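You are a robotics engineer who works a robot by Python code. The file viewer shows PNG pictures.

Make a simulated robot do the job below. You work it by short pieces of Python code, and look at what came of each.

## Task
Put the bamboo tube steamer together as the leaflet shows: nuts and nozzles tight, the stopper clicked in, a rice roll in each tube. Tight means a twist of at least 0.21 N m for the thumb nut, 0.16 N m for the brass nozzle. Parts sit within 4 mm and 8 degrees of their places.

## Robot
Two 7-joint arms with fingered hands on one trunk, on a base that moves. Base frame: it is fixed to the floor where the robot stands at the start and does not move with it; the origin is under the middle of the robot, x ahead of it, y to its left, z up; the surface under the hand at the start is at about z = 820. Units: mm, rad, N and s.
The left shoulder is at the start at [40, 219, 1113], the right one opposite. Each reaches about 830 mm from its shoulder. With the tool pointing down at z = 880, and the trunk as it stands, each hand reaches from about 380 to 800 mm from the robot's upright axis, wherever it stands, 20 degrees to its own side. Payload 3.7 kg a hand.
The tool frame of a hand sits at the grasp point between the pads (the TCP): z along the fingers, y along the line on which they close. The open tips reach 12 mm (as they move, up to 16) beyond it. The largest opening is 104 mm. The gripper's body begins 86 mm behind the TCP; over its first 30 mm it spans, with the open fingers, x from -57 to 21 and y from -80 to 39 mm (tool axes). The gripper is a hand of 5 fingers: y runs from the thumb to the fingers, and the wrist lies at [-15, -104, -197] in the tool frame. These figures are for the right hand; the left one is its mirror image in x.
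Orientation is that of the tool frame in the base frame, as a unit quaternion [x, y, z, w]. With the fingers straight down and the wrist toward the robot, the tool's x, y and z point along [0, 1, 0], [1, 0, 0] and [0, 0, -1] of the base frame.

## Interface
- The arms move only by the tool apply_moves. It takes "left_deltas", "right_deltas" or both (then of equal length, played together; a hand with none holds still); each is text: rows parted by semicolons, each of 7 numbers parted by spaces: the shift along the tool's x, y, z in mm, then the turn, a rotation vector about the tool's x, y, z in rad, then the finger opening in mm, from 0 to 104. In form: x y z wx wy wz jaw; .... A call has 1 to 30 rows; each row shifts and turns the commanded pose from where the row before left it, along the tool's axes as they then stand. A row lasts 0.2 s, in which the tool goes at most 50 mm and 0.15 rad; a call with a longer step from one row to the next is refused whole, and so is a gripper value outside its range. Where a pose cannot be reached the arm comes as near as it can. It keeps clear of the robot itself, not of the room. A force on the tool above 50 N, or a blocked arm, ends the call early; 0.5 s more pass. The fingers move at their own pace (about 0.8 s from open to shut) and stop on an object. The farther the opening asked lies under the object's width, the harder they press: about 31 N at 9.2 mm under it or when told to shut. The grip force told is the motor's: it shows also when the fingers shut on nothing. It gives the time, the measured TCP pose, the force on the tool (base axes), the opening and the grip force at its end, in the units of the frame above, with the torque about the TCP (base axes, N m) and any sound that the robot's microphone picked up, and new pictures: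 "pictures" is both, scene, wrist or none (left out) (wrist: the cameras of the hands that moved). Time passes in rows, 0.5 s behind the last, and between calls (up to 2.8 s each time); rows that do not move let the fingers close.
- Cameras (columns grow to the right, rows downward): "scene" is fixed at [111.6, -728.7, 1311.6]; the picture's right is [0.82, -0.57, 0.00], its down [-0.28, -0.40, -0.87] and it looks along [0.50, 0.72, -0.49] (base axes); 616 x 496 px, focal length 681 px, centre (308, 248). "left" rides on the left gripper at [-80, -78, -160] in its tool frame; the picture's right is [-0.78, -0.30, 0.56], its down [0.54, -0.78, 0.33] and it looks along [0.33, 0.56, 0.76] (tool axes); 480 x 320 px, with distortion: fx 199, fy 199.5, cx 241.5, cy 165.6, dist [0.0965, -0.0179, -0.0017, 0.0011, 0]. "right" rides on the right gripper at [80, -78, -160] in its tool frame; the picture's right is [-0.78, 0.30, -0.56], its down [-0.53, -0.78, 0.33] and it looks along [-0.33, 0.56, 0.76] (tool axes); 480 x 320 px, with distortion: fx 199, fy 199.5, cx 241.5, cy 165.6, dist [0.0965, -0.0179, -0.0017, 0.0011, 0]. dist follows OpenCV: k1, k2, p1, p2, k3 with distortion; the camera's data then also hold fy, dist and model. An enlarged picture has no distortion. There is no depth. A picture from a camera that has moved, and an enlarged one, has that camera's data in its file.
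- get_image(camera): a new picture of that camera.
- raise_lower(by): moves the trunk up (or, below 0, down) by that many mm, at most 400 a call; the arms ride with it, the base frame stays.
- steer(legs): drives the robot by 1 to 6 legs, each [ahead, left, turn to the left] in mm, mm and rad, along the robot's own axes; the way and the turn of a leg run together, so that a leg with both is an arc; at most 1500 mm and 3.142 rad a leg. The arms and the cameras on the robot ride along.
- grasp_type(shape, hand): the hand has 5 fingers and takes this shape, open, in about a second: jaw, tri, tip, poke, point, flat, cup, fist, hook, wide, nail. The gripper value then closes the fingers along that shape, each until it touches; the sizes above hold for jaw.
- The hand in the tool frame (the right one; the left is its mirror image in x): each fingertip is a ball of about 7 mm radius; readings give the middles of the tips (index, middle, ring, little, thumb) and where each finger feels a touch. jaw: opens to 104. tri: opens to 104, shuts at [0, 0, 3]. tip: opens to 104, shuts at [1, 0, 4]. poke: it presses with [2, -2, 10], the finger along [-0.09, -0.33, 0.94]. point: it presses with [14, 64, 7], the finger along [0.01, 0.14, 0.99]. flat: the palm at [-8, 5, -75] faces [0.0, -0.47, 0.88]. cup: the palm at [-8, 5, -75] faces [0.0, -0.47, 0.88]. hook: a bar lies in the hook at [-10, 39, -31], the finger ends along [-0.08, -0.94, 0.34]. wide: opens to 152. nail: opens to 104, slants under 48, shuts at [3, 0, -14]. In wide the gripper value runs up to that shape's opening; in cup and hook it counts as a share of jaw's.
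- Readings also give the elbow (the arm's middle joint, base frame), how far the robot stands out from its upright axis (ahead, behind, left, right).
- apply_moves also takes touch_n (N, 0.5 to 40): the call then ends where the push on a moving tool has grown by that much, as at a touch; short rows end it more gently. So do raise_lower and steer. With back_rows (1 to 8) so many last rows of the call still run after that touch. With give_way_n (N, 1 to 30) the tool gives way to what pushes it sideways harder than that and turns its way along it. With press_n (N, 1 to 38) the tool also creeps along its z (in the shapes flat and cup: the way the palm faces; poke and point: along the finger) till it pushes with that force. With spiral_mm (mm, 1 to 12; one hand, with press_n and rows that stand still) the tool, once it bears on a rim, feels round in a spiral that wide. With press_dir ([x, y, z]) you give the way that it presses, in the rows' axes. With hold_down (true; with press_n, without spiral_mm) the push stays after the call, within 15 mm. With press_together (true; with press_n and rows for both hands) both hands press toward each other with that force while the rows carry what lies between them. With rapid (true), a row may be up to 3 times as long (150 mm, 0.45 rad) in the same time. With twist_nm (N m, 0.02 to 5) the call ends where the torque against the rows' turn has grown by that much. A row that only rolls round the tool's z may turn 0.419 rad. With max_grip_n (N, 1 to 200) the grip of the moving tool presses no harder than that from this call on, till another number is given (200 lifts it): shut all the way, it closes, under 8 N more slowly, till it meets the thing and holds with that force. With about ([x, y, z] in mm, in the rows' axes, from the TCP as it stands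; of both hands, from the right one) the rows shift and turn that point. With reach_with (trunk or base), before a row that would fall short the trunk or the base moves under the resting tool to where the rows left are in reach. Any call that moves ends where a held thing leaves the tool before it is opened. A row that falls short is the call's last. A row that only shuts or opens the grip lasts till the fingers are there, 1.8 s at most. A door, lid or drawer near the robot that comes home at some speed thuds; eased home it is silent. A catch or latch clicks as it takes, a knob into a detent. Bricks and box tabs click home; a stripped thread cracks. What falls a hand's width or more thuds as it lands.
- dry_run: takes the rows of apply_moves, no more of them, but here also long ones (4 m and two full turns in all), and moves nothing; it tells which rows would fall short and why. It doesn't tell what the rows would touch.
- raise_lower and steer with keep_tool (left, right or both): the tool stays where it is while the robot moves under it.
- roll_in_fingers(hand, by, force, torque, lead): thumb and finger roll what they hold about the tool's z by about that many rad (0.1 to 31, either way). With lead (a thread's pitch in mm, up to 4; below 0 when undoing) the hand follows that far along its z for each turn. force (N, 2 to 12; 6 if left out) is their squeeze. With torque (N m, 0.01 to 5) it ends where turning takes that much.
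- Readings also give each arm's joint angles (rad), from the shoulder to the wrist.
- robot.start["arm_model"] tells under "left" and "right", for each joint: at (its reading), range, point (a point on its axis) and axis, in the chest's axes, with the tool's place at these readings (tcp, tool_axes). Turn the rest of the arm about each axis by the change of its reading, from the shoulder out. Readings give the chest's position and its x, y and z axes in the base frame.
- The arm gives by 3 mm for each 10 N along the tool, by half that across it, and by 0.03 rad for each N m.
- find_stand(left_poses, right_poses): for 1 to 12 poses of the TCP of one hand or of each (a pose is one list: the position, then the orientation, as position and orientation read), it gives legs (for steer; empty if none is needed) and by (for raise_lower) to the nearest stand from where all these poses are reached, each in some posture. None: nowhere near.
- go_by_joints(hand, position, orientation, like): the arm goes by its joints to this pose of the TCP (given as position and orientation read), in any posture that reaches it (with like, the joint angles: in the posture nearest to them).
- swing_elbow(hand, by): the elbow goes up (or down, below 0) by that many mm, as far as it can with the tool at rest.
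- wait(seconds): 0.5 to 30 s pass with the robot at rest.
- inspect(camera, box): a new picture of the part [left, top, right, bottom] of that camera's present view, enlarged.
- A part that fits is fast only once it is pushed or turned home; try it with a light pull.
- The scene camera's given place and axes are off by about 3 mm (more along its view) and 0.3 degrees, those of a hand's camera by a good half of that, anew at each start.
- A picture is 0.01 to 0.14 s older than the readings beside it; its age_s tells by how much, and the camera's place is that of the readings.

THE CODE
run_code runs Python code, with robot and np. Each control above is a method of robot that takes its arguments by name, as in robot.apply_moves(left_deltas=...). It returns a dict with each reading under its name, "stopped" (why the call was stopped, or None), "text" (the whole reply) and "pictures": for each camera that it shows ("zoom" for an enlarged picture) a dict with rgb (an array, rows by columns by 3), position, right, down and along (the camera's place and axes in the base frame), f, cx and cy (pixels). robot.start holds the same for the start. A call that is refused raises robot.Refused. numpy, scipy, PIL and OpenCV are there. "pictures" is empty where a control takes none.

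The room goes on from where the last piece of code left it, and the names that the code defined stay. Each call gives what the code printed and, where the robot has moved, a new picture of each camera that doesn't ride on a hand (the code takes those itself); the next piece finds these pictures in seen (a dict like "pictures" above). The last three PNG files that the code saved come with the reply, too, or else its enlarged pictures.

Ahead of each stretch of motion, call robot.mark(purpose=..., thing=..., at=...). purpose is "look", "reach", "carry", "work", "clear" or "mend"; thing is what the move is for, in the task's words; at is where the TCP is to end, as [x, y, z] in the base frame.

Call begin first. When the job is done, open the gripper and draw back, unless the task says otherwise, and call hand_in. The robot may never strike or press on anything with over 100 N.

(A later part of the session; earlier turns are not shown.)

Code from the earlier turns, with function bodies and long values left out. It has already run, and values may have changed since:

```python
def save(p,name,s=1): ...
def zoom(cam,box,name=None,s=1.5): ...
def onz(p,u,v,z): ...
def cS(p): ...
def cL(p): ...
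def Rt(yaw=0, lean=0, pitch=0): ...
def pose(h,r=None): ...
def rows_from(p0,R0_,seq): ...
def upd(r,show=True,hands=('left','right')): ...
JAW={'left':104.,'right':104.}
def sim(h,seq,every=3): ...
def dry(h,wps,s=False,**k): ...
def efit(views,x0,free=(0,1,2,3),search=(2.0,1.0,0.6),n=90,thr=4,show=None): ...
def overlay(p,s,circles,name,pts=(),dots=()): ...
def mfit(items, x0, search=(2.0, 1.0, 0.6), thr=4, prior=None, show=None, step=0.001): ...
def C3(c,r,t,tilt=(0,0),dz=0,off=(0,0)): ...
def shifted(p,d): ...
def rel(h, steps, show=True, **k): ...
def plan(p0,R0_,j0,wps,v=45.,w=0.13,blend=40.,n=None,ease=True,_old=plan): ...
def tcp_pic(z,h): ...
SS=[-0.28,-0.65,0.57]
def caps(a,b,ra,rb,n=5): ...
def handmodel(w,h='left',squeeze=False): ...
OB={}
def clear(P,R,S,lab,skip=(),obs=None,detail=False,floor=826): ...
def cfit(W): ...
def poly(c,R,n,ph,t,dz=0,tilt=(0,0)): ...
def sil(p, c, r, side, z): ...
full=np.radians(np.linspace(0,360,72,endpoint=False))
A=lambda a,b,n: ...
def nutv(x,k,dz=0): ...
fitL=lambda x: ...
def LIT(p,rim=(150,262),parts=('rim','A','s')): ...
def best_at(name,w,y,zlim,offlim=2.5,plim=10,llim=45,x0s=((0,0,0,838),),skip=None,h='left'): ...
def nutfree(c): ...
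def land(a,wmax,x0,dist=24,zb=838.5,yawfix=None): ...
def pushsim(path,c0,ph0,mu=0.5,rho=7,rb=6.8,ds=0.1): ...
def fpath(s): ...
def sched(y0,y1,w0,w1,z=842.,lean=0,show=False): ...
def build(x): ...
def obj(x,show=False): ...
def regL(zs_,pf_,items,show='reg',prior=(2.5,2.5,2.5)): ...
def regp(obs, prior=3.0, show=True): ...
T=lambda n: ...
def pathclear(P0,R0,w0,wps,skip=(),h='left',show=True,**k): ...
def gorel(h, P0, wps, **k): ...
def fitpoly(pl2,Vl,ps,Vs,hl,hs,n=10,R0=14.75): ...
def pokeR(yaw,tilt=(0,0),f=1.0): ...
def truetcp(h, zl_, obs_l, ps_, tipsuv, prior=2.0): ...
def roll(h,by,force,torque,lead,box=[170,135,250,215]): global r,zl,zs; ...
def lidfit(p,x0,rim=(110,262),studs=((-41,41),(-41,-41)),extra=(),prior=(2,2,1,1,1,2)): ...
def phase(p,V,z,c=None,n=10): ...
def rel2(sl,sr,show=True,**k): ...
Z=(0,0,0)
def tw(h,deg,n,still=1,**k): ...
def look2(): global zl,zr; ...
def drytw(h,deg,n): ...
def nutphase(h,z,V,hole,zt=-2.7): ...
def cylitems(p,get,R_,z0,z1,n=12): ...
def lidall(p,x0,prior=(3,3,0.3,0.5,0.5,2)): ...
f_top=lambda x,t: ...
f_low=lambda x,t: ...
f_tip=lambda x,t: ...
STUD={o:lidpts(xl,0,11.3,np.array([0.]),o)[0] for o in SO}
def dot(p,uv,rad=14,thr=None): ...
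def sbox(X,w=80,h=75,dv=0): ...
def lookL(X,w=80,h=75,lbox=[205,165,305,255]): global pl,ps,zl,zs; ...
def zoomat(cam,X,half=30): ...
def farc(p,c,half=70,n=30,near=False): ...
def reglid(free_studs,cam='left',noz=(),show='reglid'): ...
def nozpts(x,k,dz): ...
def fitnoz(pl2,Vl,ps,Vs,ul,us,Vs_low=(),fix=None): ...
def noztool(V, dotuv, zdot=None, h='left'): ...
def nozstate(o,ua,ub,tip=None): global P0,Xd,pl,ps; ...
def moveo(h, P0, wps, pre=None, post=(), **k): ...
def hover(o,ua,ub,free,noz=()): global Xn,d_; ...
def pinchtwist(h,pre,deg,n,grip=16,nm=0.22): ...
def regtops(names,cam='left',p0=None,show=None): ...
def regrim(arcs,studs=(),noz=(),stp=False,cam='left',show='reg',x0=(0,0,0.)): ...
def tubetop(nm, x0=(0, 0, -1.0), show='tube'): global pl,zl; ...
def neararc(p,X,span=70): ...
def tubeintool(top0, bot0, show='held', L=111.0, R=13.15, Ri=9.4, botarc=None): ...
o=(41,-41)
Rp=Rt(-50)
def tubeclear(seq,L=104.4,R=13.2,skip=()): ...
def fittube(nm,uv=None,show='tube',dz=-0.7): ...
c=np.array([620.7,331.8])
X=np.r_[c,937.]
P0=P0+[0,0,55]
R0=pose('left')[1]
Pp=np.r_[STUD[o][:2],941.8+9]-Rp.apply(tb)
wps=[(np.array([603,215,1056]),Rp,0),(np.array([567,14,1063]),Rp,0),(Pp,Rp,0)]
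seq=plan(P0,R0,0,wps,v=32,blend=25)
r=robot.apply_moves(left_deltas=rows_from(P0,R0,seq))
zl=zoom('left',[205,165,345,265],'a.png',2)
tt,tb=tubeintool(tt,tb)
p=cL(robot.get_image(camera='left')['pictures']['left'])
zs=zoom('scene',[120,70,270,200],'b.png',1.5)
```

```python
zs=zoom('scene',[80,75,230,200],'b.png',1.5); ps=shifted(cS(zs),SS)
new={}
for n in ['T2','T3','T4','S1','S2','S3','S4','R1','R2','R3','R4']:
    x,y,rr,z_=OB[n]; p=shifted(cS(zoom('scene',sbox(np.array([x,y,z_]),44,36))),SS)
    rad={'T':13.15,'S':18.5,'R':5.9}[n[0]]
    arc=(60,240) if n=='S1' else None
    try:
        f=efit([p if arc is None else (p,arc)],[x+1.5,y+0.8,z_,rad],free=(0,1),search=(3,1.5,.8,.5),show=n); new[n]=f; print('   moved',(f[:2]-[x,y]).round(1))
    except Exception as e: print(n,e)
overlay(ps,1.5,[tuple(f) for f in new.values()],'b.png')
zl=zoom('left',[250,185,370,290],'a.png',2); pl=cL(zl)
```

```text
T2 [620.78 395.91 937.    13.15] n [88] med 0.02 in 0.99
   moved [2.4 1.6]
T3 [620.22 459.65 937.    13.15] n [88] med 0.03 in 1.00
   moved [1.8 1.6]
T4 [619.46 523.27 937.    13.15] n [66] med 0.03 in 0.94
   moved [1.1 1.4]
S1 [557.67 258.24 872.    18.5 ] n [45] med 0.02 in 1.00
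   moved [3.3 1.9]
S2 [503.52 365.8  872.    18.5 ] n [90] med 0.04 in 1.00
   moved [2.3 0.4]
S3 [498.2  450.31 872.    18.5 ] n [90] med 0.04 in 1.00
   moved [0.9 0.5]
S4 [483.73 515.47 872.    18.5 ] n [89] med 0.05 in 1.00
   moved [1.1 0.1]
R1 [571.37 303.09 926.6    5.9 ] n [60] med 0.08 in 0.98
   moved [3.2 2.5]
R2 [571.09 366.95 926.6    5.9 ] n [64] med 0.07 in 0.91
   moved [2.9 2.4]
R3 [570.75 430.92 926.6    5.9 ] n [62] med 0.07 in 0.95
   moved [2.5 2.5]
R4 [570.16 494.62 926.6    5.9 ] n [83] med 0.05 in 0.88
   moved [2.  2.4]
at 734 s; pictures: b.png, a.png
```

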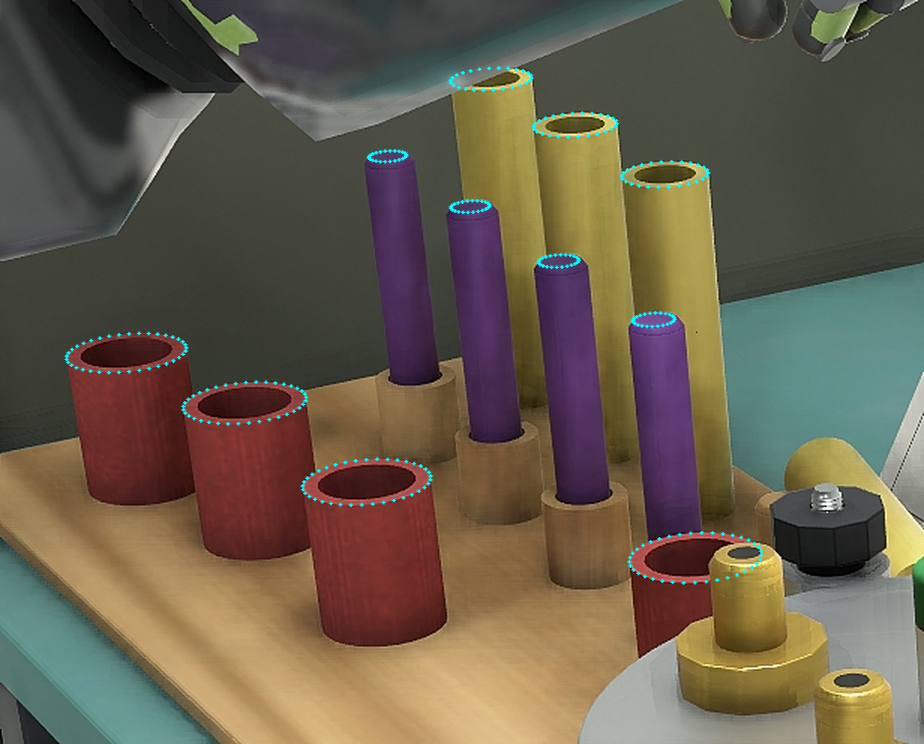

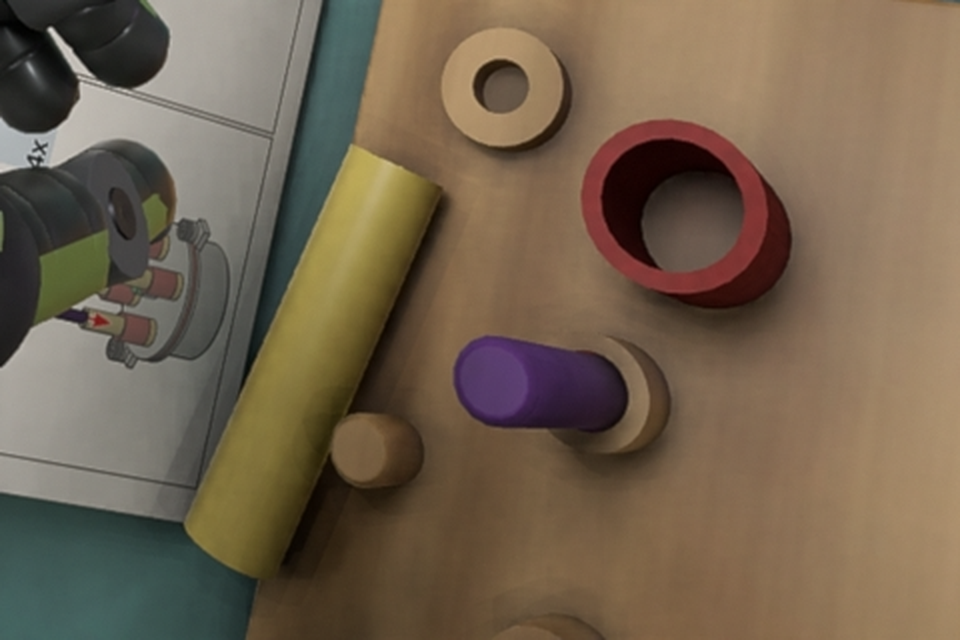

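```python
for n,f in new.items():
    OB[n]=(float(f[0]),float(f[1]),OB[n][2] if n[0]!='S' else 18.5,OB[n][3])
    if n[0]=='R': OB['H'+n[1]]=(float(f[0]),float(f[1])-0.6,13.05,853)
OB['W']=(609.6,233.6,16,836.5)
it=[((lambda d:shifted(pl,d)),lambda d,t:C3(np.array([*OB['S1'][:2],872]),18.5,t,(0,0),0),full[::2]),((lambda d:shifted(pl,d)),lambda d,t:C3(np.array([*OB['S1'][:2],872]),14.5,t,(0,0),0),full[::2]),((lambda d:shifted(pl,d)),lambda d,t:C3(np.array([*OB['R1'][:2],926.6]),5.9,t,(0,0),0),full[::2])]
d_=mfit(it,[1,-1,-1.],search=(3,1.5,.7),prior=(2,2,2),show='reg'); plc=shifted(pl,d_)
for uv in [(353,144),(442,187),(184,522),(264,578)]: print(onz(plc,uv[0]/2,uv[1]/2,839.15).round(1))
print('peg',onz(plc,360/2,447/2,853),onz(plc,360/2,447/2,848), 'board edge',onz(plc,383/2,0,826),onz(plc,247/2,638/2,826),'leaflet foot',onz(plc,322/2,0,821),onz(plc,250/2,378/2,821))
```

```text
reg [1.49 0.91 1.9 ] [(36, 0.06), (36, 0.24), (10, 0.2)]
[646.  258.  839.2]
[618.9 263.9 839.2]
[670.  368.6 839.2]
[644.1 372.8 839.2]
peg [621.2  331.67 853.  ] [623.05 332.36 848.  ] board edge [652.16 213.1  826.  ] [650.75 391.8  826.  ] leaflet foot [673.96 214.96 821.  ] [669.11 329.21 821.  ]
at 734 s; pictures: none, as the robot has not moved
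```

```python
_tipmodel=handmodel
def trimodel(w,h='left',squeeze=False):
    k=21-w/2; S=[];lab=[]
    def chain(name,J):
        for (a,ra),(b,rb) in zip(J[:-1],J[1:]):
            c=caps(a,b,ra,rb,int(np.linalg.norm(np.array(a)-np.array(b))/5)+2); S.extend(c); lab.extend([name]*len(c))
    chain('index',[((8.3,w/2+7,3.7),7),((8.3,36.8-k*.9,-9),7.8),((8.3,41.4-k*.65,-32),8.8),((8,31,-73),9.5)])
    chain('middle',[((-8.7,w/2+7,3.7),7),((-9.5,39-k*.9,-9),7.8),((-10.5,45-k*.65,-32),8.8),((-11,32,-74),9.5)])
    chain('thumb',[((0,-(w/2+8),3),7.8),((0.5,-35.5+k*.9,-16),9.3),((3,-37.6+k*.4,-48),11.8),((4,-34+k*.2,-62),14.5),((5,-28,-88),14.5)])
    chain('ring',[((-25,-7,-56),7),((-26,-1,-38),7.5),((-28,26,-34),8.5),((-28,28,-77),9)])
    chain('little',[((-37,-8,-62),7),((-39,-4,-47),7.3),((-43,17,-43),8),((-46,23,-80),9)])
    for x in (8,-4,-16,-28,-41):
        chain('palm',[((x,20,-80),13),((x,-8,-94),13),((x,-42,-110),14),((x*0.6-6,-58,-120),16)])
    S.append(np.array([-15,-70,-150,44.])); lab.append('wrist'); S.append(np.array([-15,-104,-197,62.])); lab.append('wrist'); S.append(np.array([80,-80,-165,30.])); lab.append('cam')
    S=np.array(S)
    if h=='left': S[:,0]*=-1
    return S,np.array(lab)
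handmodel=trimodel
OB['P1']=(621.2,331.7,8.6,853)
for i,t in enumerate(np.linspace(0.1,0.9,5)): OB['L%d'%i]=(632.5+24.5*t,261+109.7*t,14,852.5)
for nm,skip in (('T2',()),('T3',('T2',)),('T3',('T4',)),('T4',())):
    c=np.array(OB[nm][:2]); print(nm,'without',skip)
    for y in range(-75,50,15):
        S,lab=handmodel(42); print('  ',y,clear(np.r_[c,892],Rt(y),S,lab,(nm,)+skip,detail=True)[:3])
S,lab=handmodel(21); print('own tube',clear(np.r_[OB['T2'][:2],892],Rt(0),S[np.isin(lab,['ring','little','palm'])],lab[np.isin(lab,['ring','little','palm'])],detail=True)[:2])
```

```text
T2 without ()
   -75 [('T3', 'thumb', 6.0), ('R3', 'thumb', 19.9), ('L4', 'middle', 29.6)]
   -60 [('R3', 'thumb', 11.6), ('T3', 'thumb', 14.0), ('L4', 'middle', 29.4)]
   -45 [('R3', 'thumb', 6.4), ('T3', 'little', 21.1), ('L4', 'index', 29.8)]
   -30 [('R3', 'thumb', 6.8), ('T3', 'little', 12.2), ('L4', 'index', 29.3)]
   -15 [('T3', 'little', 5.6), ('R3', 'thumb', 12.5), ('R2', 'thumb', 20.3)]
   0 [('T3', 'little', 2.9), ('R2', 'thumb', 11.3), ('R3', 'thumb', 20.9)]
   15 [('T3', 'little', -2.4), ('R2', 'thumb', 4.4), ('R3', 'little', 23.8)]
   30 [('T3', 'little', -2.4), ('R2', 'thumb', 2.6), ('R3', 'little', 15.9)]
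   45 [('T3', 'ring', 3.5), ('R2', 'thumb', 6.8), ('R3', 'little', 11.8)]
T3 without ('T2',)
   -75 [('wall', 'wrist', -14.0), ('T4', 'thumb', 5.8), ('R4', 'thumb', 19.9)]
   -60 [('wall', 'wrist', -7.2), ('R4', 'thumb', 11.6), ('T4', 'thumb', 13.8)]
   -45 [('wall', 'wrist', 6.2), ('R4', 'thumb', 6.4), ('T4', 'little', 21.2)]
   -30 [('R4', 'thumb', 6.8), ('T4', 'little', 12.2), ('wall', 'wrist', 25.4)]
   -15 [('T4', 'little', 5.6), ('R4', 'thumb', 12.4), ('R3', 'thumb', 20.0)]
   0 [('T4', 'little', 2.9), ('R3', 'thumb', 11.0), ('R4', 'thumb', 20.9)]
   15 [('T4', 'little', -2.5), ('R3', 'thumb', 4.1), ('R4', 'little', 23.8)]
   30 [('T4', 'little', -2.6), ('R3', 'thumb', 2.3), ('R4', 'little', 16.0)]
   45 [('T4', 'ring', 3.4), ('R3', 'thumb', 6.6), ('R4', 'little', 11.8)]
T3 without ('T4',)
   -75 [('wall', 'wrist', -14.0), ('T2', 'index', -0.2), ('R4', 'thumb', 19.9)]
   -60 [('wall', 'wrist', -7.2), ('T2', 'index', 5.1), ('R4', 'thumb', 11.6)]
   -45 [('wall', 'wrist', 6.2), ('R4', 'thumb', 6.4), ('T2', 'index', 14.7)]
   -30 [('R4', 'thumb', 6.8), ('T2', 'index', 24.9), ('wall', 'wrist', 25.4)]
   -15 [('R4', 'thumb', 12.4), ('R3', 'thumb', 20.0), ('T2', 'index', 34.1)]
   0 [('R3', 'thumb', 11.0), ('R4', 'thumb', 20.9), ('H3', 'thumb', 34.8)]
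   15 [('R3', 'thumb', 4.1), ('R4', 'little', 23.8), ('H3', 'thumb', 32.3)]
   30 [('R3', 'thumb', 2.3), ('R4', 'little', 16.0), ('T2', 'thumb', 27.1)]
   45 [('R3', 'thumb', 6.6), ('R4', 'little', 11.8), ('T2', 'thumb', 18.1)]
T4 without ()
   -75 [('wall', 'wrist', -77.6), ('T3', 'index', -0.4), ('R4', 'index', 33.9)]
   -60 [('wall', 'wrist', -70.8), ('T3', 'index', 4.9), ('R4', 'index', 41.5)]
   -45 [('wall', 'wrist', -57.4), ('T3', 'index', 14.4), ('R4', 'thumb', 38.9)]
   -30 [('wall', 'wrist', -38.3), ('T3', 'index', 24.7), ('R4', 'thumb', 29.5)]
   -15 [('wall', 'wrist', -14.7), ('R4', 'thumb', 19.9), ('T3', 'index', 33.9)]
   0 [('R4', 'thumb', 10.8), ('wall', 'wrist', 11.7), ('H4', 'thumb', 34.7)]
   15 [('R4', 'thumb', 3.9), ('wall', 'little', 29.3), ('H4', 'thumb', 32.2)]
   30 [('R4', 'thumb', 2.1), ('T3', 'thumb', 27.1), ('wall', 'little', 28.4)]
   45 [('R4', 'thumb', 6.4), ('T3', 'thumb', 18.1), ('wall', 'little', 30.9)]
own tube [('T3', 'little', 2.9), ('T2', 'ring', 5.3)]
at 734 s; pictures: none, as the robot has not moved
```

```python
nm='T2'; c=np.array(OB[nm][:2]); X=np.r_[c,937.]; Rg=Rt(-58); Pg=np.r_[c,892]+Rg.apply([-0.3,0,0])
P0=pose('left')[0]+[1.5,-0.5,-0.5]; R0=pose('left')[1]; JAW['left']=7
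wps=[(Pg+[-2,-12,90],Rg,42),(Pg+[0,0,66],Rg,42)]
seq,m=pathclear(P0,R0,7,wps,v=35,blend=25,show=False); print(m); sim('left',seq)
seq2,m2=pathclear(Pg+[0,0,66],Rg,42,[(Pg,Rg,42)],v=12,show=False); print(m2); sim('left',seq+seq2,every=30)
res=dry('left',wps+[(Pg,Rg,42)],v=35,blend=25)
robot.mark(purpose='reach',thing='bamboo tube',at=Pg.round(1).tolist())
r=moveo('left',P0,wps,v=35,blend=25)
zl=zoom('left',[205,165,325,255],'a.png',2); pl=cL(zl)
```

```text
16.5
   0 [ 613.  290. 1013.] e0.0 elb [ 289.  493. 1227.] [ 1.79  1.29 -1.83  1.76  1.94 -0.94 -0.55]
   3 [618. 375. 983.] e0.0 elb [ 284.  495. 1216.] [ 1.69  1.31 -1.82  1.47  2.16 -1.05 -1.03]
   5 [621. 396. 958.] e0.2 elb [ 289.  493. 1210.] [ 1.63  1.3  -1.83  1.37  2.22 -1.05 -1.16]
5.0
   0 [ 613.  290. 1013.] e0.0 elb [ 289.  493. 1227.] [ 1.79  1.29 -1.83  1.76  1.94 -0.94 -0.55]
   13 [621. 396. 892.] e0.0 elb [ 303.  488. 1192.] [ 1.48  1.25 -1.85  1.31  2.31 -0.92 -1.29]
8 rows: every row is in reach
left p [620.9 396.8 959. ] yaw -57.7 z [ 0.  0. -1.] F [-0.3, 0.0, -0.3] T [0.0, -0.01, 0.02] w 39.4 g 0.1 elb [287.5, 499.6, 1211.0] q [1.604, 1.304, -1.792, 1.388, 2.203, -1.042, -1.143]
  * left joints allow a turn about the tool's z of : [2.094, -3.665]
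  t 736.1 chest [143.8, -23.9, 1212.4]
at 736 s; pictures: scene, a.png
```

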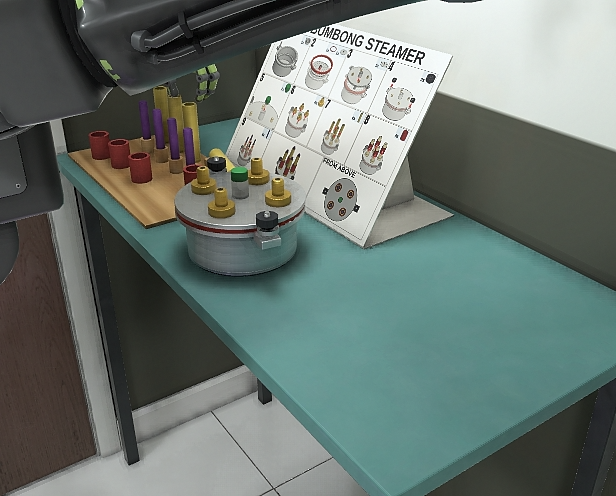

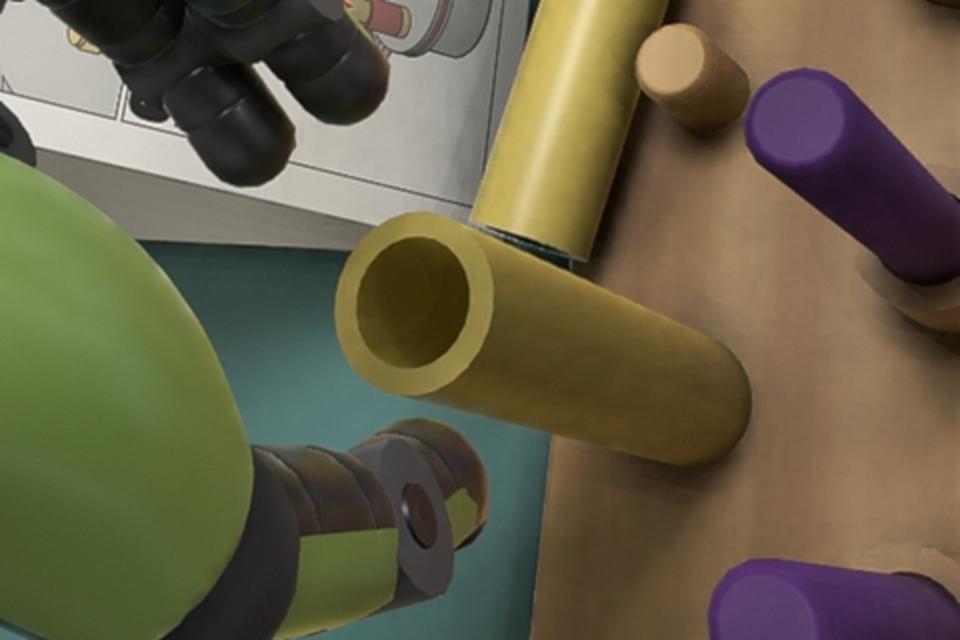

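```python
P0,x=fittube(nm,(414,303)); print(P0)
Pg=np.r_[c,894]+Rg.apply([0.1,0.0,0])
r=moveo('left',P0,[(Pg+[0,0,50],Rg,40),(Pg,Rg,36)],v=14,blend=8)
zl=zoom('left',[185,155,325,255],'a.png',2); pl=cL(zl)
zs=zoom('scene',sbox(X-[0,0,25],90,80),'b.png',1.5); ps=shifted(cS(zs),SS); print(r['left_fingertips'])
```

```text
tube [ 0.87 -0.25 -1.43] [(34, 0.03), (36, 0.02), (25, 0.04)]
[621.89 396.35 957.25]
left p [618.8 397.1 894.8] yaw -58.1 z [ 0.  0. -1.] F [0.7, -0.1, 0.2] T [0.04, -0.02, 0.02] w 36.4 g 0.2 elb [298.3, 492.3, 1191.1] q [1.436, 1.258, -1.785, 1.325, 2.271, -0.929, -1.276]
  * left joints allow a turn about the tool's z of : [1.92, -0.524]
  t 738.0 chest [143.8, -24.0, 1212.4]
[[-9.2, 24.9, 4.3], [9.9, 24.7, 3.8], [24.7, -6.8, -55.8], [36.0, -7.8, -62.0], [-0.1, -26.4, 3.3]]
at 738 s; pictures: scene, a.png, b.png
```

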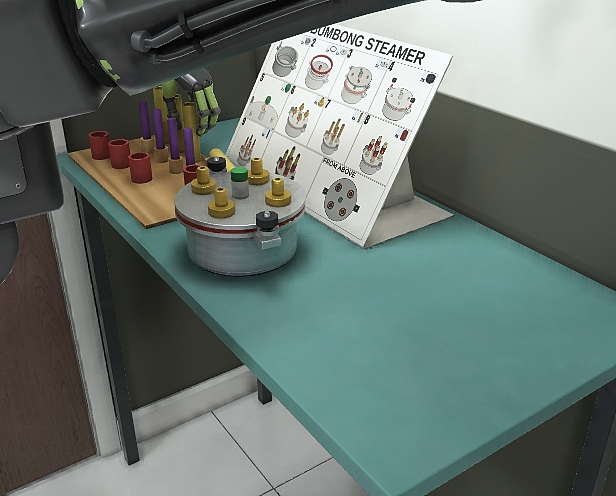

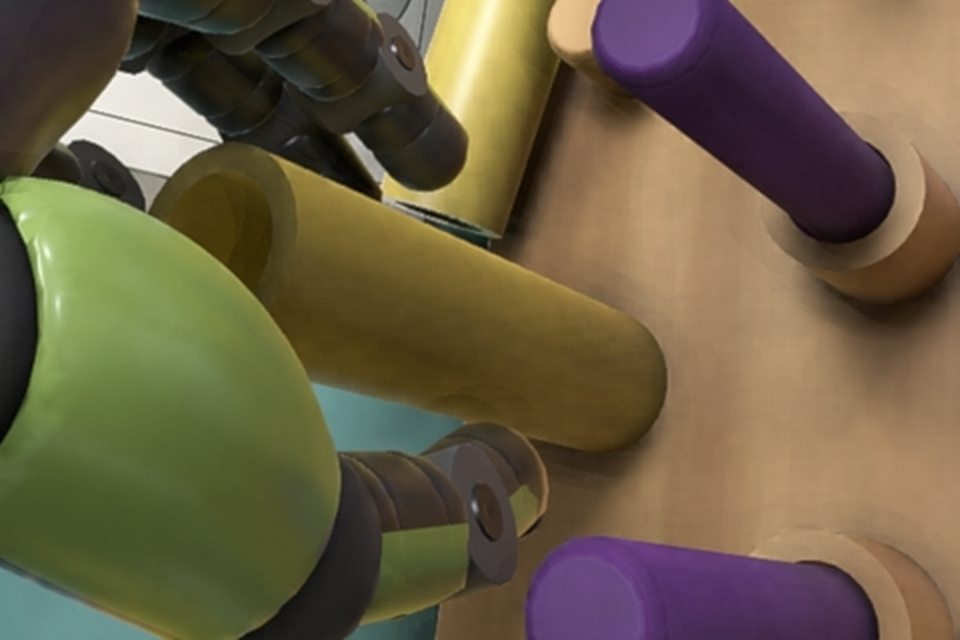

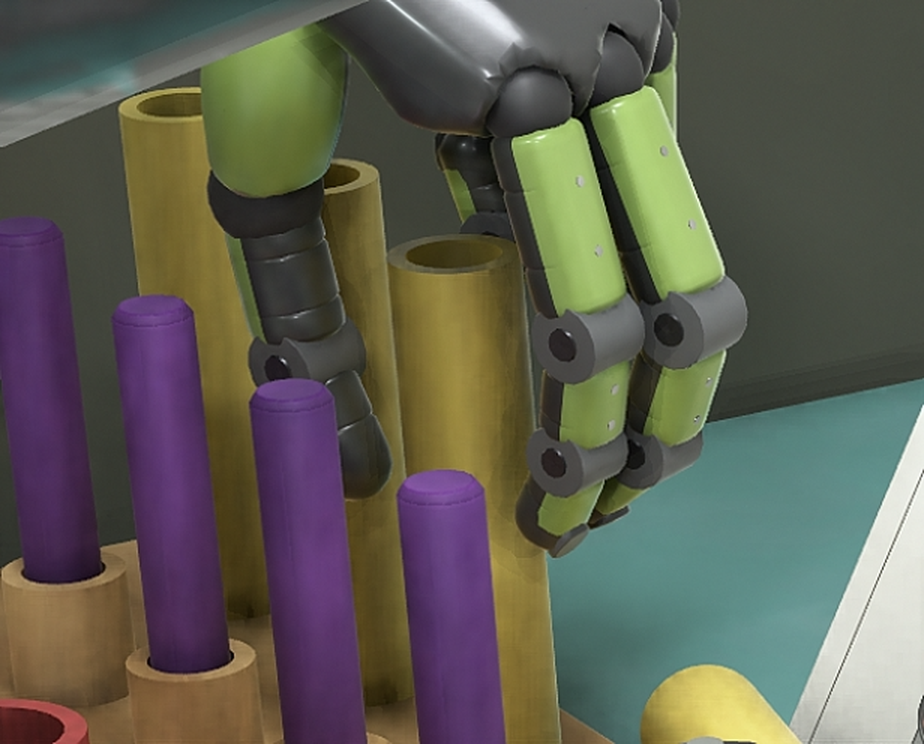

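```python
def held(top0,bot0,L=111.,R=13.15,Ri=9.4,toparc=(50,235),sils=((8,108),(35,108)),foot=True,show='held',name='a.png',search=(2.5,1.2,.7),prior=(2,2,1.5,.03,.03),botarc=(154,294)):
    # pose of a held round part in the tool frame, from the hand picture: rim, outline and foot
    Pp=tcp_pic(zl,'left'); Rm=pose('left')[1]; C=Rm.inv().apply(pl['position']-Pp)
    def ax(x):
        a=np.array([x[3],x[4],1.]); a/=np.linalg.norm(a); e1=np.cross([0,1,0],a); e1/=np.linalg.norm(e1); return a,e1,np.cross(a,e1)
    def cir(x,t,r,s):
        a,e1,e2=ax(x); return Rm.apply(x[:3]+a*s+r*(np.outer(np.cos(t),e1)+np.outer(np.sin(t),e2)))+Pp
    def line(x,t,sg):
        a,e1,e2=ax(x); d=x[:3]-C; d=d-a*(d@a); D=np.linalg.norm(d); d/=D; n=np.cross(a,d)*sg; k=R/D
        return Rm.apply(x[:3]+R*(n*np.sqrt(1-k*k)-d*k)+np.outer(t,a))+Pp
    ta=A(*toparc,30); ba=A(*botarc,30)
    it=[(pl,lambda x,t:cir(x,t,R,0),ta)]
    if Ri: it.append((pl,lambda x,t:cir(x,t,Ri,0),ta))
    if foot: it.append((pl,lambda x,t:cir(x,t,R,L),ba))
    for sg,s in zip((1,-1),sils):
        if s: it.append((pl,lambda x,t,sg=sg:line(x,t,sg),np.linspace(*s,16)))
    x=mfit(it,[*top0,(bot0[0]-top0[0])/L,(bot0[1]-top0[1])/L],search=search,prior=prior,show=show)
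    a=ax(x)[0]; m=x[:3]+a*(3.5-x[2])/a[2]; print('top',x[:3].round(2),'at tips',m[:2].round(2),'foot',(x[:3]+a*L).round(2))
    overlay(pl,2,[],name,dots=[f(x,t) for _,f,t in it])
    return x[:3],x[:3]+a*L
def snap(box=[185,155,325,255]):
    global zl,pl
    zl=zoom('left',box); pl=cL(zl)
tt,tb=held((0,0,-43),(0,0),name='c.png')
r=rel('left',[(Z,None,0),(Z,None,0),(Z,None,0)],max_grip_n=3); print(r['left_fingertips'])
snap(); tt,tb=held(tt,tb)
```

```text
held [  0.55   1.   -42.73  -0.    -0.01] [(26, 0.04), (29, 0.05), (27, 0.04), (16, 0.11), (16, 0.12)]
top [  0.55   1.   -42.73] at tips [0.54 0.76] foot [ 0.53  0.43 68.27]
left p [619.3 397.2 895.1] yaw -58.1 z [ 0.  0. -1.] F [0.1, -0.1, 0.6] T [-0.01, 0.01, -0.02] w 16.8 g 3.0 elb [300.7, 487.9, 1192.3] q [1.438, 1.257, -1.785, 1.321, 2.272, -0.93, -1.276]
  * left_mean force : [0.04, 0.08, 0.13]
  * left_touch : [[-5.4, 10.2, 4.5], [7.5, 11.6, 3.6], None, None, [1.2, -12.8, 2.8]]
  * right_mean force : [-0.06, 0.13, 0.0]
  * left joints allow a turn about the tool's z of : [1.92, -0.524]
  t 739.4 chest [143.7, -24.0, 1212.4]
[[-9.4, 14.7, 3.8], [8.8, 17.6, 4.3], [25.3, -7.0, -59.8], [37.2, -8.2, -64.8], [0.0, -19.1, 2.9]]
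held [  0.57  -0.26 -42.95  -0.    -0.  ] [(25, 0.07), (28, 0.06), (28, 0.05), (16, 0.09), (10, 0.15)]
top [  0.57  -0.26 -42.95] at tips [ 0.52 -0.26] foot [ 0.45 -0.26 68.05]
at 739 s; pictures: scene, c.png, a.png
```

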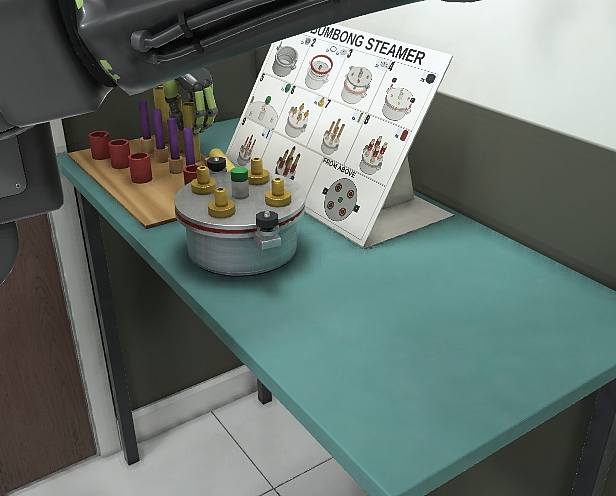

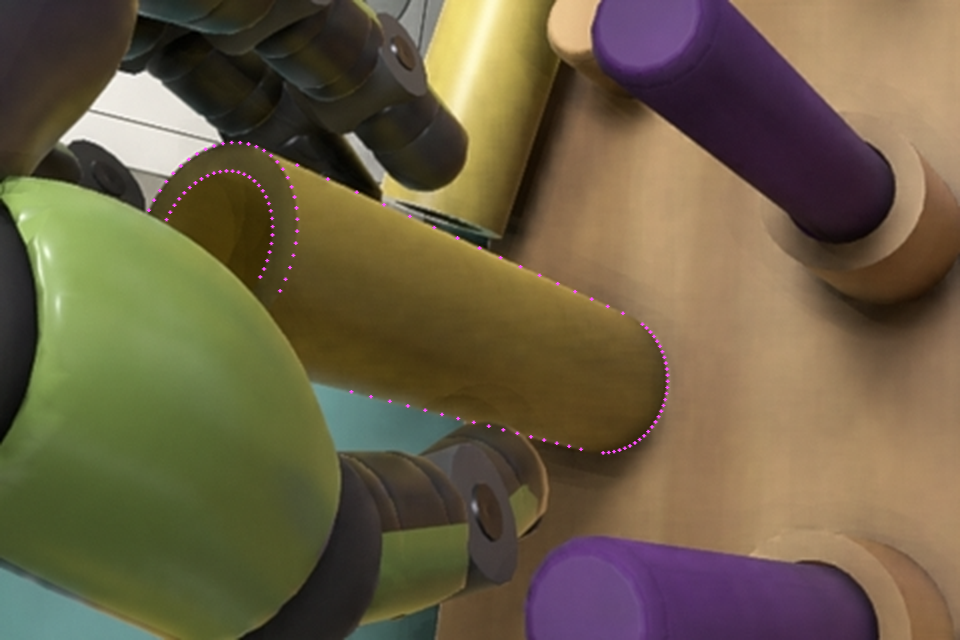

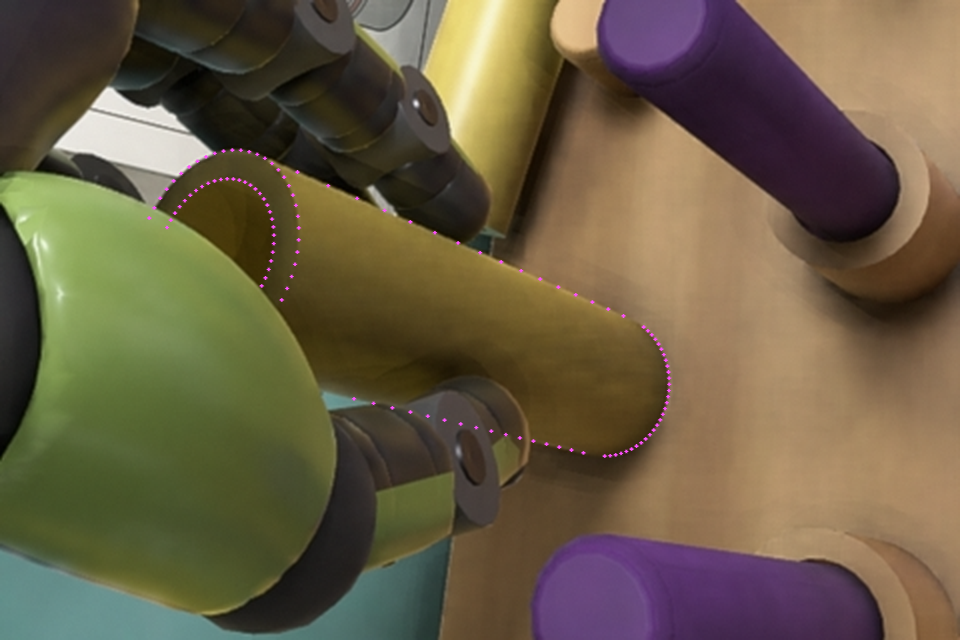

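```python
robot.mark(purpose='mend',thing='bamboo tube',at=(Pg-[0,0,4]).round(1).tolist())
r=rel('left',[((0,0,-1),)]*4+[(Z,)]*4); print(r['left_fingertips'])
snap(); tt,tb=held(tt-[0,0,3],tb)
```

```text
left p [619.3 397.3 893. ] yaw -58.1 z [ 0.  0. -1.] F [-0.4, -0.9, 1.4] T [-0.02, 0.01, 0.0] w 18.2 g 3.0 elb [294.4, 489.0, 1191.2] q [1.429, 1.251, -1.784, 1.314, 2.278, -0.927, -1.285]
  * left_mean force : [-0.63, -0.65, 2.49]
  * left_touch : [[-5.3, 9.9, 3.7], [7.3, 12.3, 3.9], None, None, [1.8, -13.4, 2.7]]
  * right_mean force : [0.02, 0.09, 0.08]
  * left joints allow a turn about the tool's z of : [1.92, -0.524]
  t 741.3 chest [143.4, -24.4, 1212.4]
[[-8.9, 14.5, 4.0], [8.8, 17.6, 4.3], [25.1, -6.1, -61.1], [37.1, -7.3, -66.0], [-1.5, -19.3, 3.0]]
held [  1.89  -0.15 -44.82  -0.01  -0.  ] [(26, 0.07), (23, 0.03), (26, 0.04), (15, 0.09), (9, 0.16)]
top [  1.89  -0.15 -44.82] at tips [ 1.32 -0.4 ] foot [ 0.59 -0.71 66.17]
at 741 s; pictures: scene, a.png
```

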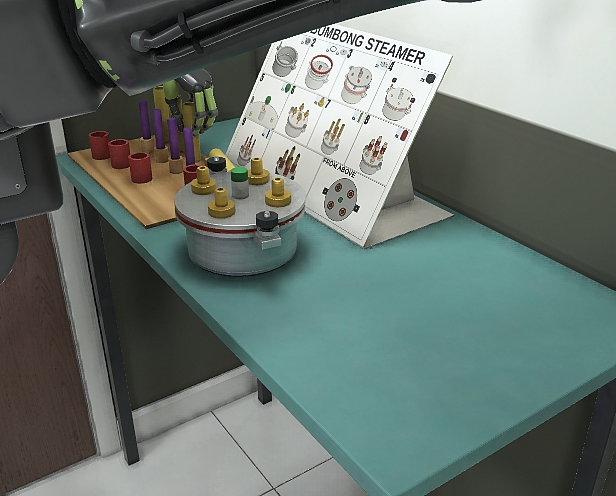

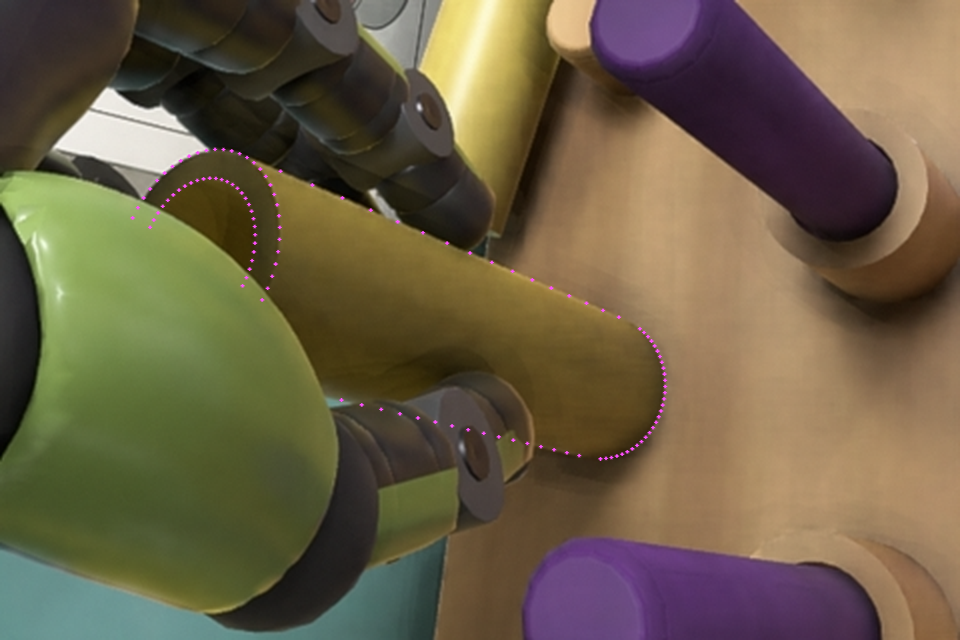

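```python
R=pose('left')[1]
r=rel('left',[(Z,None,34),(R.apply([1.4,0,0]),None,34),(Z,None,34)]); print(r['left_fingertips'])
snap(); tt,tb=held(tt-[2.6,0,0],tb-[1.4,0,0],name='c.png')
r=rel('left',[(Z,None,0),(Z,None,0),(Z,None,0)],max_grip_n=2.5); print(r['left_fingertips'])
snap(); tt,tb=held(tt,tb)
```

```text
left p [620.  398.2 891.3] yaw -58.1 z [ 0.  0. -1.] F [-0.3, -0.3, -0.3] T [0.01, -0.01, 0.03] w 33.6 g 0.0 elb [302.0, 488.8, 1190.9] q [1.426, 1.25, -1.782, 1.309, 2.278, -0.927, -1.286]
  * left joints allow a turn about the tool's z of : [1.92, -0.524]
  t 742.9 chest [143.8, -24.0, 1212.4]
[[-9.5, 23.6, 4.5], [8.9, 23.7, 4.1], [24.7, -7.0, -55.4], [35.4, -8.2, -62.1], [0.6, -26.0, 3.0]]
held [ -0.59   0.24 -46.28  -0.    -0.  ] [(25, 0.06), (27, 0.04), (25, 0.04), (16, 0.08), (15, 0.11)]
top [ -0.59   0.24 -46.28] at tips [-0.68  0.08] foot [-0.8  -0.11 64.72]
left p [620.  398.4 891.3] yaw -58.1 z [ 0.  0. -1.] F [-0.1, -0.2, 0.1] T [0.01, -0.02, -0.01] w 19.2 g 2.0 elb [298.8, 492.1, 1191.6] q [1.426, 1.25, -1.782, 1.309, 2.278, -0.927, -1.286]
  * left_mean force : [0.03, 0.12, 0.35]
  * left_touch : [[-4.4, 12.2, 3.7], [5.7, 12.3, 3.7], None, None, [-1.4, -12.0, 3.2]]
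  * right_mean force : [0.01, 0.17, -0.13]
  * left joints allow a turn about the tool's z of : [1.92, -0.524]
  t 744.2 chest [143.8, -24.0, 1212.4]
[[-9.2, 17.6, 4.0], [9.1, 16.6, 4.2], [25.0, -8.0, -59.3], [35.9, -8.7, -64.8], [0.8, -19.2, 2.8]]
held [ -1.2    0.24 -46.3   -0.    -0.  ] [(29, 0.04), (29, 0.04), (26, 0.06), (15, 0.17), (7, 0.08)]
top [ -1.2    0.24 -46.3 ] at tips [-1.22  0.21] foot [-1.25  0.17 64.7 ]
at 744 s; pictures: scene, c.png, a.png
```

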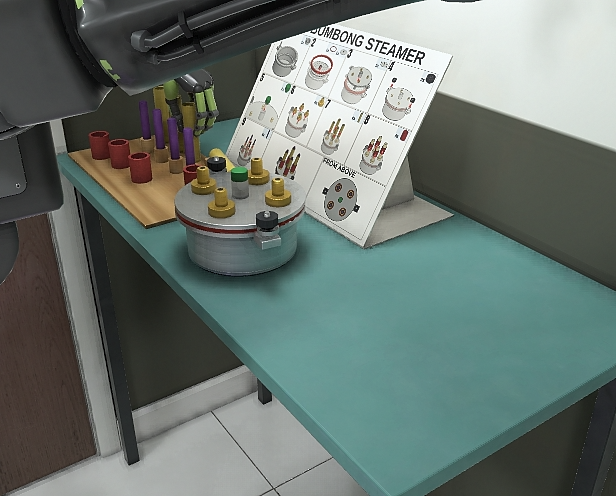

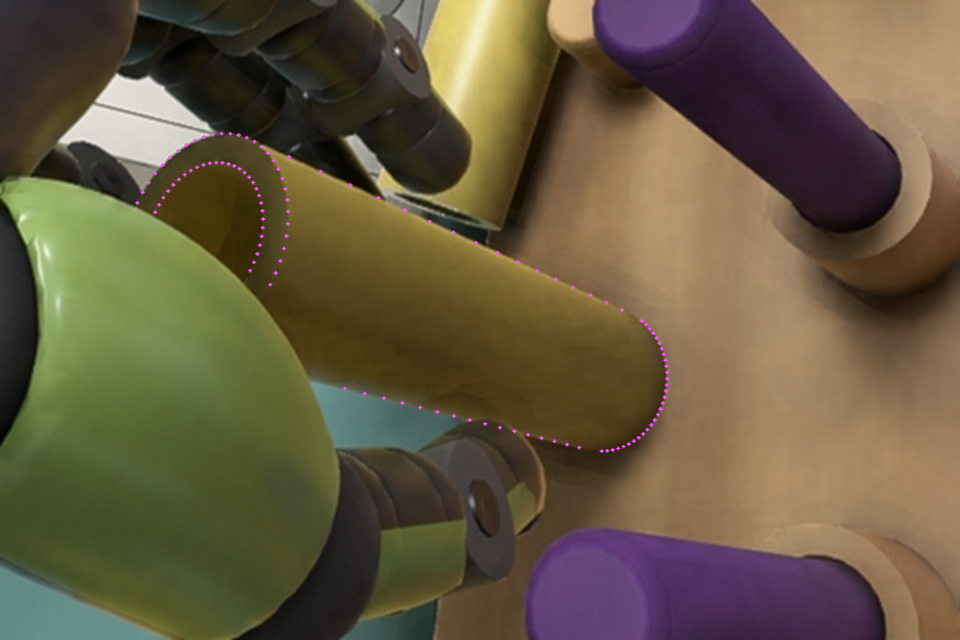

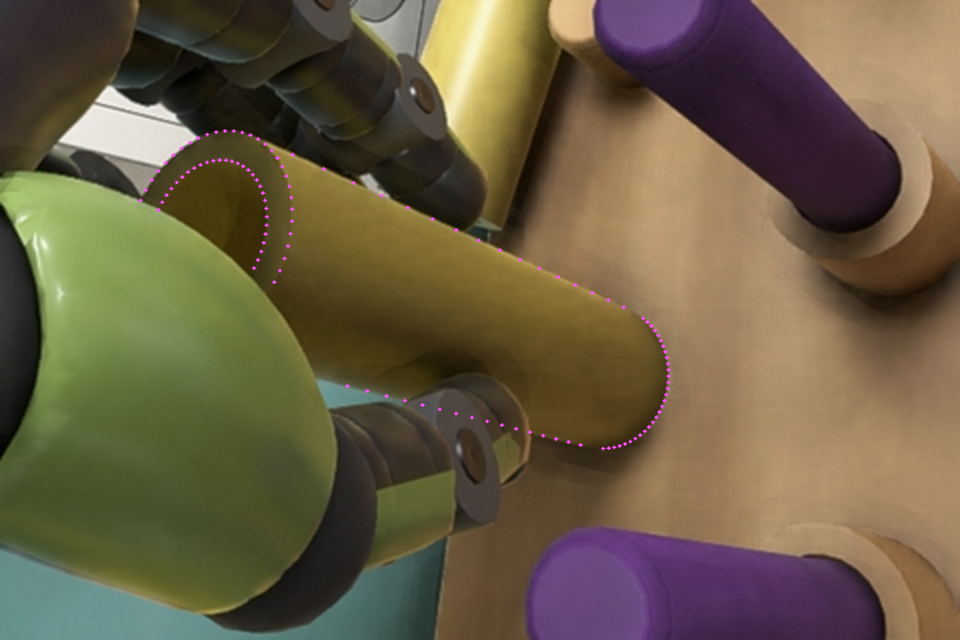

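```python
def smooth(P0,R0,wps,v=15.,acc=3.,w=0.07,blend=25,j=0):
    # like plan, with a gentle ramp of acc mm per row
    fine=plan(np.array(P0,float),R0,j,wps,v=0.5,w=0.5*w/v,blend=blend,ease=False); L=len(fine)
    N=2
    while True:
        sp=np.array([min(v,acc*(i+0.6),acc*(N-i-0.4)) for i in range(N)])
        if sp.sum()>=L*0.5: break
        N+=1
    idx=np.clip(np.round(np.cumsum(sp)/sp.sum()*L).astype(int)-1,0,L-1); return [fine[i] for i in idx]
def play(h,P0,seq,**k):
    R0=pose(h)[1]; r=robot.apply_moves(**{h+'_deltas':rows_from(np.array(P0,float),R0,seq)},**k); JAW[h]=seq[-1][2]; upd(r,hands=(h,)); ft=r[h+'_fingertips']; print('tips',ft[0],ft[1],ft[4]); return r
R0=pose('left')[1]; P0=np.r_[c,826]-R0.apply(tb); OB['P2']=(*c,8.6,853); OB.pop('T2')
wps=[(P0+[0,0,46],R0,0),(P0+[-4,-70,58],R0,0)]
seq=smooth(P0,R0,wps,v=14,acc=3,blend=10); print(len(seq),tubeclear(seq,L=64.7,skip=('P2',)))
S,lab=handmodel(22); print([clear(P,R,S,lab,detail=True)[0] for P,R,j in seq])
robot.mark(purpose='carry',thing='bamboo tube',at=[*STUD[o][:2].round(1).tolist(),984])
r=play('left',P0,seq); P0=seq[-1][0]
snap(); tt,tb=held(tt,tb)
```

```text
13 [('floor', 'held', 3.3), ('floor', 'held', 8.3), ('floor', 'held', 15.2), ('L4', 'held', 22.5), ('L4', 'held', 26.1), ('L4', 'held', 28.5), ('L4', 'held', 26.7), ('L4', 'held', 27.4), ('P1', 'held', 26.8), ('P1', 'held', 28.5), ('P1', 'held', 29.7), ('P1', 'held', 30.5), ('P1', 'held', 30.8)]
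[('R3', 'thumb', 14.9), ('R3', 'thumb', 16.3), ('T3', 'thumb', 17.6), ('T3', 'thumb', 19.1), ('T3', 'thumb', 21.1), ('T3', 'thumb', 30.9), ('R2', 'thumb', 32.8), ('R2', 'thumb', 27.5), ('R2', 'thumb', 26.0), ('R2', 'thumb', 27.7), ('R2', 'thumb', 30.1), ('R2', 'thumb', 32.3), ('R2', 'thumb', 33.1)]
left p [617.3 327.7 950.5] yaw -58.1 z [ 0.  0. -1.] F [0.2, -0.1, -0.4] T [0.0, 0.0, 0.03] w 20.4 g 2.3 elb [292.0, 493.0, 1213.1] q [1.627, 1.276, -1.843, 1.59, 2.1, -0.897, -0.937]
  * left_touch : [[-4.4, 11.6, 4.3], [5.6, 11.8, 4.3], None, None, [0.0, -12.3, 2.6]]
  * left joints allow a turn about the tool's z of : [2.443, -3.316]
  t 747.3 chest [143.8, -24.2, 1212.0]
tips [-9.2, 17.6, 4.0] [9.1, 16.6, 4.2] [0.8, -19.3, 3.0]
held [ -0.84   0.62 -46.24   0.    -0.01] [(28, 0.04), (30, 0.02), (30, 0.04), (15, 0.13), (10, 0.07)]
top [ -0.84   0.62 -46.24] at tips [-0.62  0.27] foot [-0.36 -0.16 64.75]
at 747 s; pictures: scene, a.png
```

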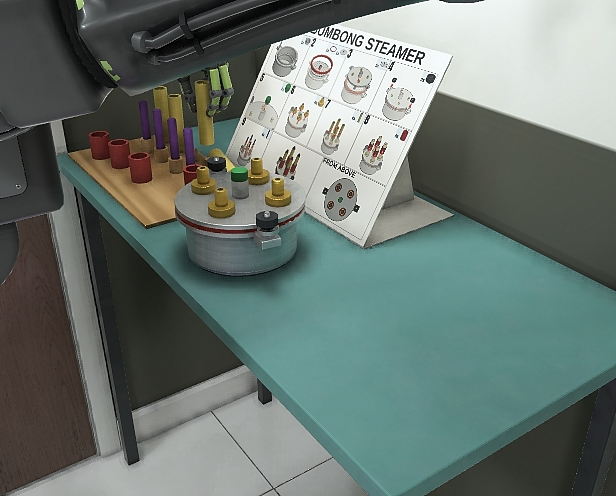

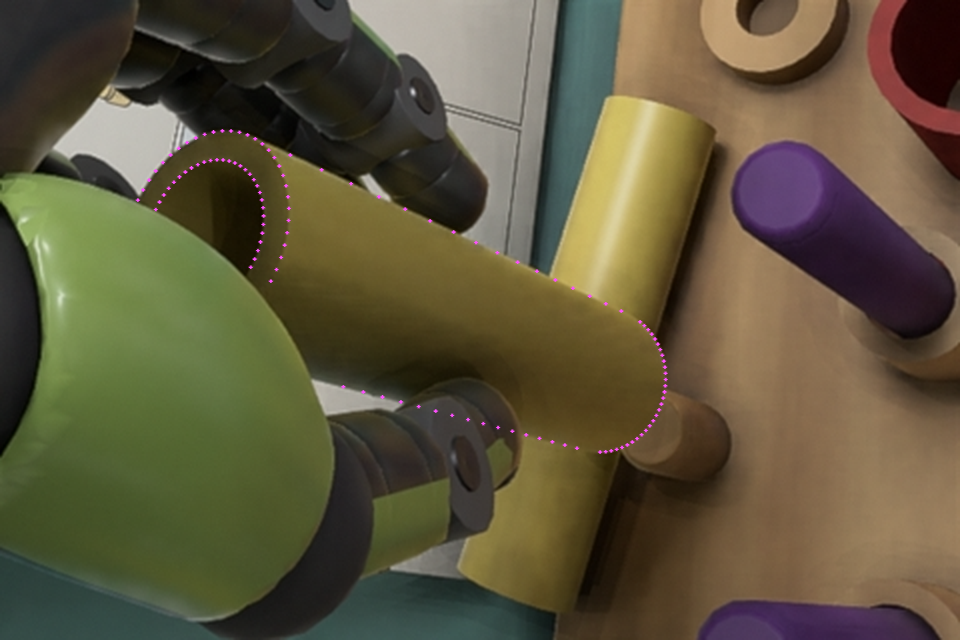

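```python
o=(41,-41); Rp=Rt(-55); R0=pose('left')[1]
Pp=np.r_[STUD[o][:2],941.8+9]-Rp.apply(tb)
wps=[(np.array([600,190,1020]),Rp,0),(np.array([567,16,1027]),Rp,0),(Pp,Rp,0)]
seq=smooth(P0,R0,wps,v=18,acc=3,blend=30); print(len(seq),min(t[2] for t in tubeclear(seq,L=64.7)[:-4]))
r=play('left',P0,seq); P0=seq[-1][0]
snap(); tt,tb=held(tt,tb)
zs=zoom('scene',sbox(np.r_[STUD[o][:2],948]),'b.png',1.5); ps=shifted(cS(zs),SS)
```

```text
26 17.0
left p [ 562.     4.7 1016.5] yaw -55.3 z [-0.  0. -1.] F [-0.3, 0.3, 0.6] T [0.01, -0.01, -0.01] w 20.4 g 2.7 elb [434.3, 373.3, 1281.3] q [1.88, 0.66, -1.904, 2.079, 1.375, -0.759, 0.576]
  * left_touch : [[-4.4, 11.9, 3.8], [6.5, 11.5, 4.5], None, None, [-0.7, -12.3, 3.4]]
  * left joints allow a turn about the tool's z of : [3.316, -3.142]
  t 753.6 chest [144.4, -24.7, 1206.9]
tips [-9.1, 16.5, 4.2] [9.1, 16.6, 4.2] [0.1, -18.0, 2.8]
held [ -0.49   2.14 -45.84   0.    -0.03] [(30, 0.04), (30, 0.04), (29, 0.05), (16, 0.18), (9, 0.05)]
top [ -0.49   2.14 -45.84] at tips [-0.39  0.72] foot [-0.26 -1.06 65.11]
at 754 s; pictures: scene, a.png, b.png
```

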